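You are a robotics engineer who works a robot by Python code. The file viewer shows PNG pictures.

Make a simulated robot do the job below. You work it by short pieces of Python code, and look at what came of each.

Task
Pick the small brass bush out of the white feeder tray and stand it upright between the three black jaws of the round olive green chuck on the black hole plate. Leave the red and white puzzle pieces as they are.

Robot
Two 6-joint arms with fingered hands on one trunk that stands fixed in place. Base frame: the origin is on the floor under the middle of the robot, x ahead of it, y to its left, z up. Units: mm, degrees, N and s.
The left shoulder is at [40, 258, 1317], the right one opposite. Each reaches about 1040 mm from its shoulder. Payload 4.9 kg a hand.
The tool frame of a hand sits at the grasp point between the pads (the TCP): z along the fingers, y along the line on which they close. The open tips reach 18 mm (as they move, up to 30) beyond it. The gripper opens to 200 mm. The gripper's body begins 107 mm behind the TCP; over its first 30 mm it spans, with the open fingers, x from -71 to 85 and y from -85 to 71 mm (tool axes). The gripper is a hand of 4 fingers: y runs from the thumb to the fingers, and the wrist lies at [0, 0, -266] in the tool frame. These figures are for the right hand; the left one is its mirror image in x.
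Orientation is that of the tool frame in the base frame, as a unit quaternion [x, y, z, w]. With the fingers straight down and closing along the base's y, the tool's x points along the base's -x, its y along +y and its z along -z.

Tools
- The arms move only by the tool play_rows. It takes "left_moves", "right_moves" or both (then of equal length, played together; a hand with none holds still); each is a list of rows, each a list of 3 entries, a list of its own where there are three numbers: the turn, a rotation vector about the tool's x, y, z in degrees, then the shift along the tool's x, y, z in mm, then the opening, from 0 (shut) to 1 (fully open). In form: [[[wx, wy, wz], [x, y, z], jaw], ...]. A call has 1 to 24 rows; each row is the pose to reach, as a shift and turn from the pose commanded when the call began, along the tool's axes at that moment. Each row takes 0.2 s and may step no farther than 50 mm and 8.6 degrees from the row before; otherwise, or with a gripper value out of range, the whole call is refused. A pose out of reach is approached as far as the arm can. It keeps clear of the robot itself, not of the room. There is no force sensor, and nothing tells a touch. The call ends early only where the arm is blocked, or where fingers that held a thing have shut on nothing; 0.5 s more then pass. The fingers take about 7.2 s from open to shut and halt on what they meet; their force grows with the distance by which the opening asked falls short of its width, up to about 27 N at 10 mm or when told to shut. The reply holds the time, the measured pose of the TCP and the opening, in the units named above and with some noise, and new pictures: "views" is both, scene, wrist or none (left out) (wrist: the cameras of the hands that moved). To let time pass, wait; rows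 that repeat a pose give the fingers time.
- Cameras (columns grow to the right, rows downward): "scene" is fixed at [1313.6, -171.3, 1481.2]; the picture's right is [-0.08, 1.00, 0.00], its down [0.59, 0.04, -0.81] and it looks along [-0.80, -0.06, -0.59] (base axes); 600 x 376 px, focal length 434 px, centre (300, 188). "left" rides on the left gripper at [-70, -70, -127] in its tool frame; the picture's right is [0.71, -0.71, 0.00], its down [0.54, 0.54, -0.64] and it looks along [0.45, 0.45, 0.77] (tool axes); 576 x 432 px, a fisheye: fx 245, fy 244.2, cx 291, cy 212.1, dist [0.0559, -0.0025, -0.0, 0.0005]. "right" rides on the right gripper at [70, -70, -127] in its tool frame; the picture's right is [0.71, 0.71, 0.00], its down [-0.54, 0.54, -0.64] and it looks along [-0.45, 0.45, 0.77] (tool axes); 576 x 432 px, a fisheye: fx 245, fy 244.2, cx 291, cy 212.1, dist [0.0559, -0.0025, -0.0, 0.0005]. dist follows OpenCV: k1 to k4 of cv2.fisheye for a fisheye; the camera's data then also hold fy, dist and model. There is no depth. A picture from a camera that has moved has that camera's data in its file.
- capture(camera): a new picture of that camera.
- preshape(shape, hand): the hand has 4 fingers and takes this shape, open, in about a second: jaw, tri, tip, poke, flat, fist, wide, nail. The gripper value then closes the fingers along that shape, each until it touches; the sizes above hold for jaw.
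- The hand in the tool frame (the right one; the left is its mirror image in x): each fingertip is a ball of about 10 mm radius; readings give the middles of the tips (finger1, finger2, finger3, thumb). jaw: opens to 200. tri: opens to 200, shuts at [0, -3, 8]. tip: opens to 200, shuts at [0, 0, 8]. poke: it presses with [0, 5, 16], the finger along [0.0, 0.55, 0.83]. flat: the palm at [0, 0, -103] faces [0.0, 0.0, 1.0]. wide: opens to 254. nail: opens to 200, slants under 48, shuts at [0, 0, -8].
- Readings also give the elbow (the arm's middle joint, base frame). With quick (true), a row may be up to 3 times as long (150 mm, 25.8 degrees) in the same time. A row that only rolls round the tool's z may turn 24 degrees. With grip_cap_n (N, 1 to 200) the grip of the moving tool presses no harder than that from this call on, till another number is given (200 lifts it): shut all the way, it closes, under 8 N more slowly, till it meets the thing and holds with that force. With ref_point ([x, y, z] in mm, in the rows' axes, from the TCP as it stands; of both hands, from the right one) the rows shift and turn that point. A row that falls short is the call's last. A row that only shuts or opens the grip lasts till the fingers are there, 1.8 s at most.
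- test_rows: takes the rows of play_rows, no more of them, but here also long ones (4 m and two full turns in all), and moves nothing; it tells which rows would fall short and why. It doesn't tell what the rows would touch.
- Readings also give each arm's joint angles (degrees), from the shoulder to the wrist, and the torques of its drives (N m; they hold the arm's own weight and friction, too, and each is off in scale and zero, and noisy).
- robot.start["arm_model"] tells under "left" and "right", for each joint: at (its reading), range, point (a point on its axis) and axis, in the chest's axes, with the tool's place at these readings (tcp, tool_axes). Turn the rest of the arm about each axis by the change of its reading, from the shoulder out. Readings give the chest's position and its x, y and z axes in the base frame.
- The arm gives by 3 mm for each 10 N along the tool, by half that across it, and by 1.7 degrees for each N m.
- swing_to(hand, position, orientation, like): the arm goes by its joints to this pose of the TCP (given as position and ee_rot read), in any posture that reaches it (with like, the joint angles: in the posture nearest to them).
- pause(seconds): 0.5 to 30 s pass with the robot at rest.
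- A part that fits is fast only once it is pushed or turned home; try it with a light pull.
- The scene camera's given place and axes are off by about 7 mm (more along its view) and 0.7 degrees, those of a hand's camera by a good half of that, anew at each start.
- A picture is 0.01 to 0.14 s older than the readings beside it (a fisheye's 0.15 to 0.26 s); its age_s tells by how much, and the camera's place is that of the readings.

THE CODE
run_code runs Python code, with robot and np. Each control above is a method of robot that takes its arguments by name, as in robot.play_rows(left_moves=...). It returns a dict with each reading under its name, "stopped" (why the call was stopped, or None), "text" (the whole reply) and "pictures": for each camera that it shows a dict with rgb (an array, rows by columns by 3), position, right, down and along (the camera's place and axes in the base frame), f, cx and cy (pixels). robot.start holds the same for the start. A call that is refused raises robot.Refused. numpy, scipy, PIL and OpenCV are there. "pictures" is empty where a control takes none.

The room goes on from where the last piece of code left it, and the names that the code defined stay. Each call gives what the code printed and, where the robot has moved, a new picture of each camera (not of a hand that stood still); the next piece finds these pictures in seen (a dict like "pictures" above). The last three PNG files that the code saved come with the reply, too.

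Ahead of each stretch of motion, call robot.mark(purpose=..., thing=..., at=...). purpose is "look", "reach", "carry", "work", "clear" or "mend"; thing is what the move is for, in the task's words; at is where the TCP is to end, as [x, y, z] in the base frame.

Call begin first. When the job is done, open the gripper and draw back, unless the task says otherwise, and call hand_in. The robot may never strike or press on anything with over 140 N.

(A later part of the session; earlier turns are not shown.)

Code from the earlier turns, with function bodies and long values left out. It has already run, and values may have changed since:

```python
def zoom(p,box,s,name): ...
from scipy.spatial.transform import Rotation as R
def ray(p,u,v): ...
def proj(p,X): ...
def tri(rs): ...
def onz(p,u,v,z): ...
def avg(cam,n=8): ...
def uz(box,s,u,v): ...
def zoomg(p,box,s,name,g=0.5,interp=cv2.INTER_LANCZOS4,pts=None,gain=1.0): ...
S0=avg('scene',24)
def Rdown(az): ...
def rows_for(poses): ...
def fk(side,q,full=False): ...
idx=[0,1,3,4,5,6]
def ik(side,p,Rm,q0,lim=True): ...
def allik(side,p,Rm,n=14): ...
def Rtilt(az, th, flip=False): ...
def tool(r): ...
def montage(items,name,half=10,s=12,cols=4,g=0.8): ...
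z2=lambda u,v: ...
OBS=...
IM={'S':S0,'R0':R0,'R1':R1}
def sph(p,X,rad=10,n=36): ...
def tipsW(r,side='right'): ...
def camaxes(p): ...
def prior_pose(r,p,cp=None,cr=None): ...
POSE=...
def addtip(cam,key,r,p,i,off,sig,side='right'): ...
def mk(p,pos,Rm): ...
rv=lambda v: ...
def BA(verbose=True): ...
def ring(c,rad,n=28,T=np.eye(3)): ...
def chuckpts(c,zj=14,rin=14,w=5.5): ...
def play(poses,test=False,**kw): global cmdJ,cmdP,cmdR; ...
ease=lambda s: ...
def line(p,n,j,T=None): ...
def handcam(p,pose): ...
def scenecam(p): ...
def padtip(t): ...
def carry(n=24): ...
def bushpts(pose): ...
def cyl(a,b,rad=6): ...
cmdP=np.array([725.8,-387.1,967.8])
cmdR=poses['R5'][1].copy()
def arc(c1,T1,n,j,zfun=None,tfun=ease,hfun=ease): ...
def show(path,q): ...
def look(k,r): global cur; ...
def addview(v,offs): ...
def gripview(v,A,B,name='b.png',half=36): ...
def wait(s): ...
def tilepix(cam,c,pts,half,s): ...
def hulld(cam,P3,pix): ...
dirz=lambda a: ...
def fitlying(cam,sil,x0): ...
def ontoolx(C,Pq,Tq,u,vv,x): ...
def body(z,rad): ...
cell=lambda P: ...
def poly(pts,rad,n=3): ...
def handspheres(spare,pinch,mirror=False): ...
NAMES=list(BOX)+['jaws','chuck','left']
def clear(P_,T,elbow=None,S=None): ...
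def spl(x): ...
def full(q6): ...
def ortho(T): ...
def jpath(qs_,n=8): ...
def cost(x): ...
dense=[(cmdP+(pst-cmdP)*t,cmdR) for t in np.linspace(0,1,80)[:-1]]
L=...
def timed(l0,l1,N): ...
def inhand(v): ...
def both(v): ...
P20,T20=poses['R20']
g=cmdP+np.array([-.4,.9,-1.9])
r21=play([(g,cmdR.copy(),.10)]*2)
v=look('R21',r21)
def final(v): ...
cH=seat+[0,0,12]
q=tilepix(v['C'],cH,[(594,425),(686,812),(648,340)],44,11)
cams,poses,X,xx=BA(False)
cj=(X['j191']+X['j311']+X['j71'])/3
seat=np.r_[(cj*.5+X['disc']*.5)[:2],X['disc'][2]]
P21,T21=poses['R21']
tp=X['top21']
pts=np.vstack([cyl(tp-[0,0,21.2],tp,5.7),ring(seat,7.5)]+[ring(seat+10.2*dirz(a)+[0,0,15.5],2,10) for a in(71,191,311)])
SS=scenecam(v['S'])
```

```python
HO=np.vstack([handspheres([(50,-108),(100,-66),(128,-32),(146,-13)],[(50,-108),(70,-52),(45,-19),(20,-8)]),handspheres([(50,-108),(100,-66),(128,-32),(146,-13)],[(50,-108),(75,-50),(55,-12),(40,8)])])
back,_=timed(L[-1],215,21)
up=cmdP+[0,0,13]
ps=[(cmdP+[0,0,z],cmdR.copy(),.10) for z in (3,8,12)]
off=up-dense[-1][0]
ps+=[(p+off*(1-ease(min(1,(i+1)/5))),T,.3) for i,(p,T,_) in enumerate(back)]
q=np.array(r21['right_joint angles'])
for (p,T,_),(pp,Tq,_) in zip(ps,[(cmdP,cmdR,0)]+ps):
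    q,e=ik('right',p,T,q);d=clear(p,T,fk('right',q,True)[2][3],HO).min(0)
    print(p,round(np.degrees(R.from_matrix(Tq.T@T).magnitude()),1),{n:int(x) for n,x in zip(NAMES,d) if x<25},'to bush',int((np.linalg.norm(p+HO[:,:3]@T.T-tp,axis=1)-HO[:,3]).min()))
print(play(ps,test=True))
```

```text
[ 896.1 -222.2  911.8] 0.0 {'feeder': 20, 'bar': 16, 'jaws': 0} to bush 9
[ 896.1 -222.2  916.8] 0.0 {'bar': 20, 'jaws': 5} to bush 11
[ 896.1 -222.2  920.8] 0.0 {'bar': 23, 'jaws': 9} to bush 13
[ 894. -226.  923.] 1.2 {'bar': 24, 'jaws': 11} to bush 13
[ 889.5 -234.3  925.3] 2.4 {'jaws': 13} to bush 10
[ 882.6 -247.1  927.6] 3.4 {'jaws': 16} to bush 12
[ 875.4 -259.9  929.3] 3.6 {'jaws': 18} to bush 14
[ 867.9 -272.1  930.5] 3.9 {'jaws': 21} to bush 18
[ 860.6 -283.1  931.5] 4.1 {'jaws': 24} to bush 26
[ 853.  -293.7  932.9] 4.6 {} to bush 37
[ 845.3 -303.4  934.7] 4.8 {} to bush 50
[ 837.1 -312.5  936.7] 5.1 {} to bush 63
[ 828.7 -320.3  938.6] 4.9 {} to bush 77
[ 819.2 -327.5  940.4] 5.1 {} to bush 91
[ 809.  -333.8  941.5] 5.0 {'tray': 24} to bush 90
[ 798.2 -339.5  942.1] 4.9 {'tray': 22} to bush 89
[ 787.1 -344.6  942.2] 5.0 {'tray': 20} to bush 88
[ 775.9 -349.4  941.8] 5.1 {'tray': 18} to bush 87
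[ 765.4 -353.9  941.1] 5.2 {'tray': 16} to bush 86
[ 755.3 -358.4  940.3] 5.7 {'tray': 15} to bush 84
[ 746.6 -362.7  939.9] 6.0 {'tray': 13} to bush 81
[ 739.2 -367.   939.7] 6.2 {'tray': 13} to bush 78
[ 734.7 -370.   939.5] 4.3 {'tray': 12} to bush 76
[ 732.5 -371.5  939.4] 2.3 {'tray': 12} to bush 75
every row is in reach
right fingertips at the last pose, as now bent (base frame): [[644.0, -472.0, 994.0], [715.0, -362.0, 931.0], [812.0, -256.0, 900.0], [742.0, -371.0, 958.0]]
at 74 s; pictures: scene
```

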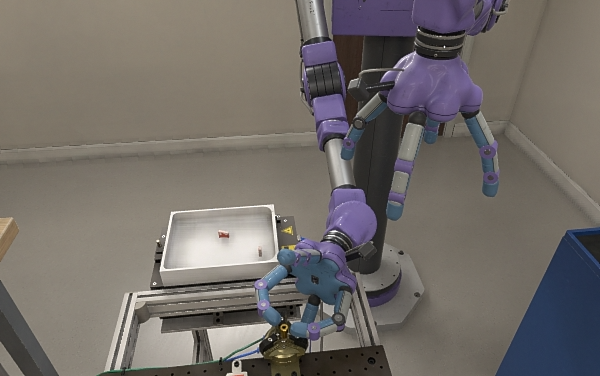

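```python
back,svb=timed(L[-1],150,21)
ps=[(cmdP+[0,0,z],cmdR.copy(),.10) for z in (3,8,12)]
for i,((p,T,_),l_) in enumerate(zip(back,svb)):
    w=np.clip((440-l_)/290,0,1)
    ps.append((p+off*(1-ease(min(1,(i+1)/4)))+np.array([-15*w**3,-60*np.sin(w*np.pi/2),55*w**1.3]),T,.3))
q=np.array(r21['right_joint angles']);ok=True
for i,((p,T,_),(pp,Tq,_)) in enumerate(zip(ps,[(cmdP,cmdR,0)]+ps)):
    q,e=ik('right',p,T,q);d=clear(p,T,fk('right',q,True)[2][3],HO).min(0)
    st=np.degrees(R.from_matrix(Tq.T@T).magnitude())
    ok&=bool(e<.1 and st<8.5 and q[6]>-170 and (i<3 or d.min()>10) and d[-1]>30)
    print(p,round(st,1),q[idx],{n:int(x) for n,x in zip(NAMES,d) if x<25},int(d[-1]),'to bush',int((np.linalg.norm(p+HO[:,:3]@T.T-tp,axis=1)-HO[:,3]).min()))
t=play(ps,test=True);print(t,ok)
if ok and t.startswith('every row'):
    robot.mark(purpose='clear',thing='small brass bush',at=ps[-1][0].tolist())
    r22=play(ps,grip_cap_n=200);v=look('R22',r22)
    pts=cyl(tp-[0,0,21.2],tp,5.7)
    montage([(n,v[n],proj(v[n],cH),proj(v[n],pts)) for n in 'CS'],'a.png',half=30,s=11,cols=2,g=.7)
    a=np.hstack([S0['rgb'][200:376,150:330],v['S']['rgb'][200:376,150:330]]);zoom(a,(0,0,360,176),4,'b.png')
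```

```text
[ 896.1 -222.2  911.8] 0.0 [  35.7  -11.9   40.2 -107.1  -40.9 -147.4] {'feeder': 20, 'bar': 16, 'jaws': 0} 80 to bush 9
[ 896.1 -222.2  916.8] 0.0 [  35.2  -12.    41.6 -106.   -40.4 -149.1] {'bar': 20, 'jaws': 5} 75 to bush 11
[ 896.1 -222.2  920.8] 0.0 [  34.9  -12.1   42.8 -105.2  -40.  -150.5] {'bar': 23, 'jaws': 9} 72 to bush 13
[ 893.5 -227.1  923.4] 1.5 [  34.6  -12.3   43.9 -102.4  -41.1 -153.2] {'bar': 24, 'jaws': 11} 69 to bush 12
[ 888.1 -237.4  926. ] 2.9 [  34.2  -12.5   45.7  -97.3  -43.2 -157.3] {'jaws': 14} 65 to bush 10
[ 879.4 -253.1  928.6] 4.2 [  33.3  -12.5   48.8  -89.8  -46.1 -161.7] {'jaws': 17} 61 to bush 14
[ 870.7 -267.8  930.1] 4.5 [  32.4  -12.4   52.1  -83.   -48.4 -164.4] {'jaws': 20} 59 to bush 16
[ 861.7 -281.5  931.4] 5.0 [  31.3  -12.2   55.6  -76.5  -50.5 -165.8] {'jaws': 23} 64 to bush 25
[ 852.6 -298.3  934. ] 5.4 [  30.1  -11.5   59.6  -69.8  -52.2 -166.7] {} 56 to bush 40
[ 843.2 -316.4  938.4] 5.9 [  28.8  -10.4   64.   -62.9  -54.1 -167. ] {'tray': 24} 46 to bush 60
[ 833.4 -332.8  943.5] 5.9 [  27.6   -9.4   68.1  -56.3  -56.2 -166.6] {} 40 to bush 82
[ 822.1 -348.2  948.9] 6.3 [  26.4   -8.3   72.4  -49.6  -59.  -165.4] {} 38 to bush 93
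[ 809.7 -361.8  953.8] 6.0 [  25.3   -7.2   76.3  -43.5  -62.5 -163.5] {} 40 to bush 92
[ 796.1 -374.2  958.1] 6.0 [  24.4   -6.2   79.9  -37.6  -66.7 -160.8] {} 45 to bush 91
[ 782.2 -385.4  961.8] 6.0 [  23.9   -5.1   83.1  -32.2  -71.5 -157.3] {} 52 to bush 93
[ 768.3 -395.6  965.1] 6.2 [  23.6   -4.1   85.7  -27.   -76.9 -152.9] {} 59 to bush 96
[ 755.  -405.1  968.3] 6.6 [  23.9   -3.    87.7  -22.   -82.9 -147.3] {} 67 to bush 100
[ 743.1 -413.9  971.9] 7.1 [  24.7   -1.9   88.9  -17.   -89.4 -140.6] {} 74 to bush 104
[ 732.6 -422.2  976. ] 7.6 [  26.    -0.7   89.4  -11.6  -96.4 -132.8] {} 81 to bush 111
[ 722.9 -430.   980. ] 8.1 [  27.8    0.8   89.4   -5.4 -103.9 -123.9] {} 90 to bush 120
[ 713.9 -437.   983.6] 8.0 [  29.8    2.6   88.9    1.8 -111.6 -114.6] {} 102 to bush 133
[ 704.8 -443.3  986.3] 8.0 [  31.9    4.8   88.3   10.8 -119.8 -104.7] {} 118 to bush 148
[ 698.4 -447.   987.6] 5.4 [  33.2    6.6   87.8   18.2 -125.6  -97.5] {} 132 to bush 159
[ 695.2 -448.5  988.2] 2.5 [  33.8    7.6   87.6   22.1 -128.4  -94.1] {} 140 to bush 164
every row is in reach
right fingertips at the last pose, as now bent (base frame): [[576.0, -526.0, 1014.0], [682.0, -432.0, 984.0], [810.0, -358.0, 982.0], [703.0, -457.0, 1005.0]] True
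stopped None cmd [ 695.2 -448.5  988.2] pos [693.8, -449.0, 989.1] rot err [ 0.1  0.  -0.3] gap 59.1 [[142.8, 0.3, -11.1], [0.4, 39.3, 0.0], [-146.0, 0.6, -12.5], [0.3, -40.1, 0.1]] [33.8, 7.6, 0.0, 87.5, 22.3, -128.6, -93.7] [26.07, 3.03, 0.0, 10.92, -0.6, -0.18, -0.09]
clock 78.8 prior-cmd [-0.5 -0.9  0. ]
at 79 s; pictures: scene, right, a.png, b.png
```

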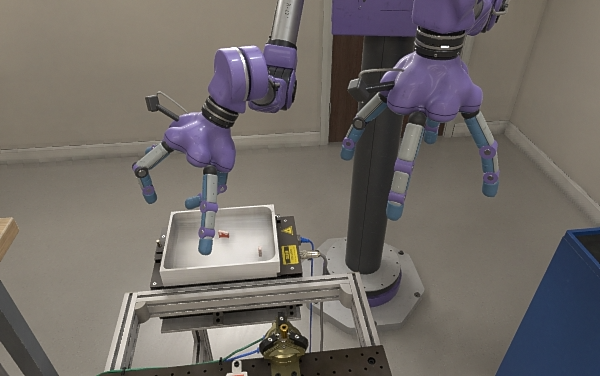

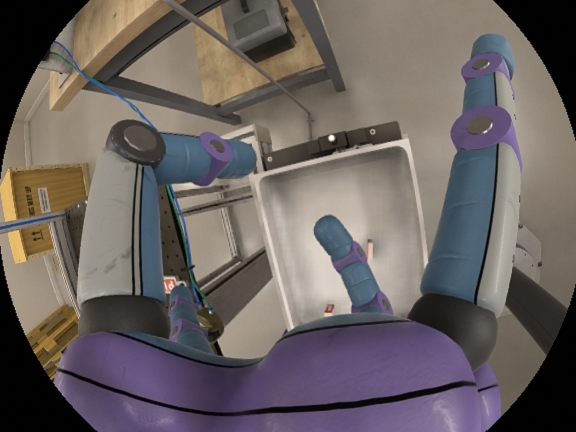

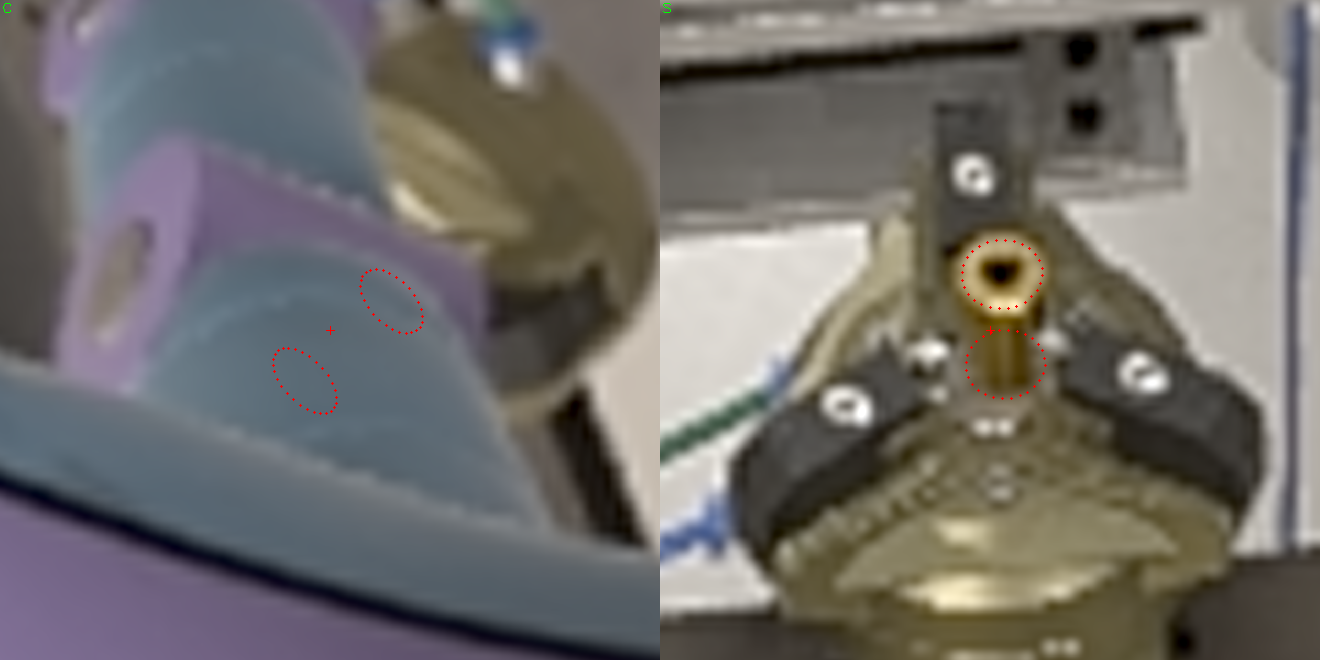

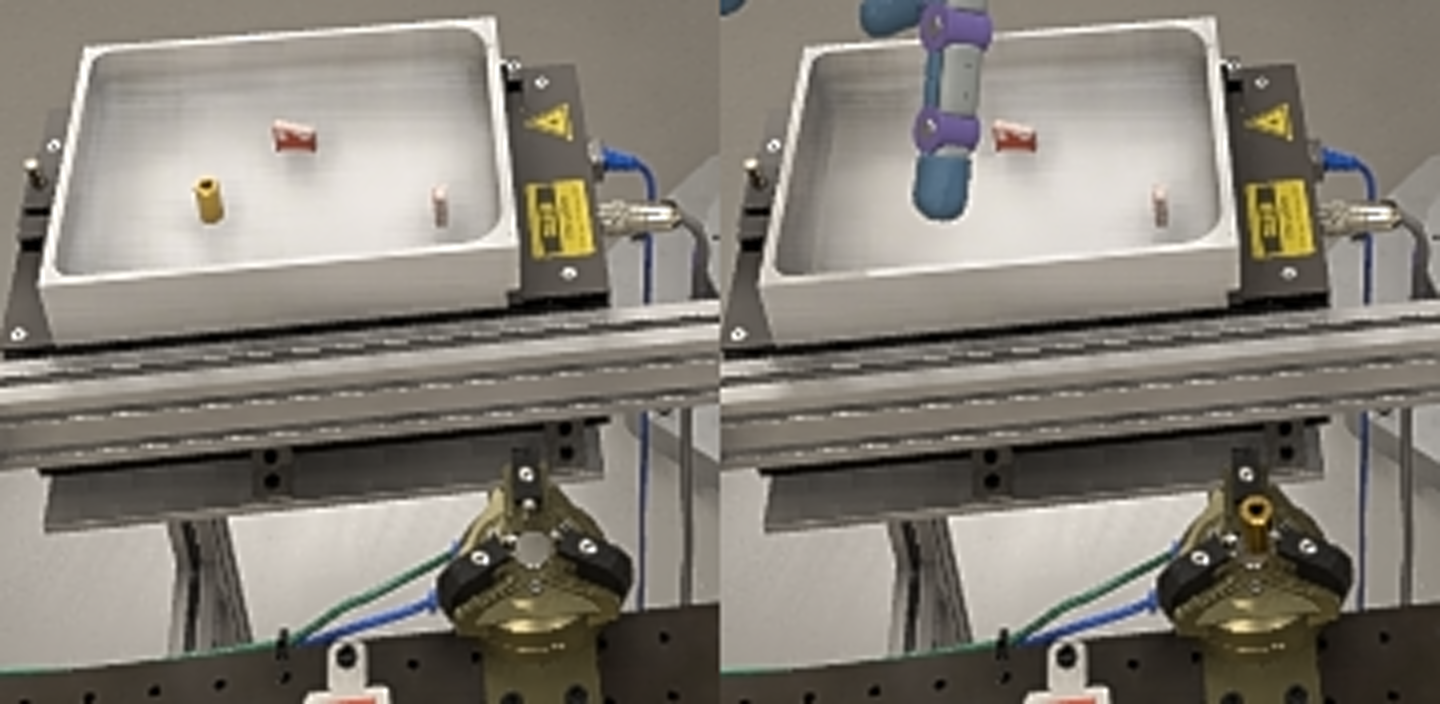

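Request:
hand_in()

```text
Handed in.
```

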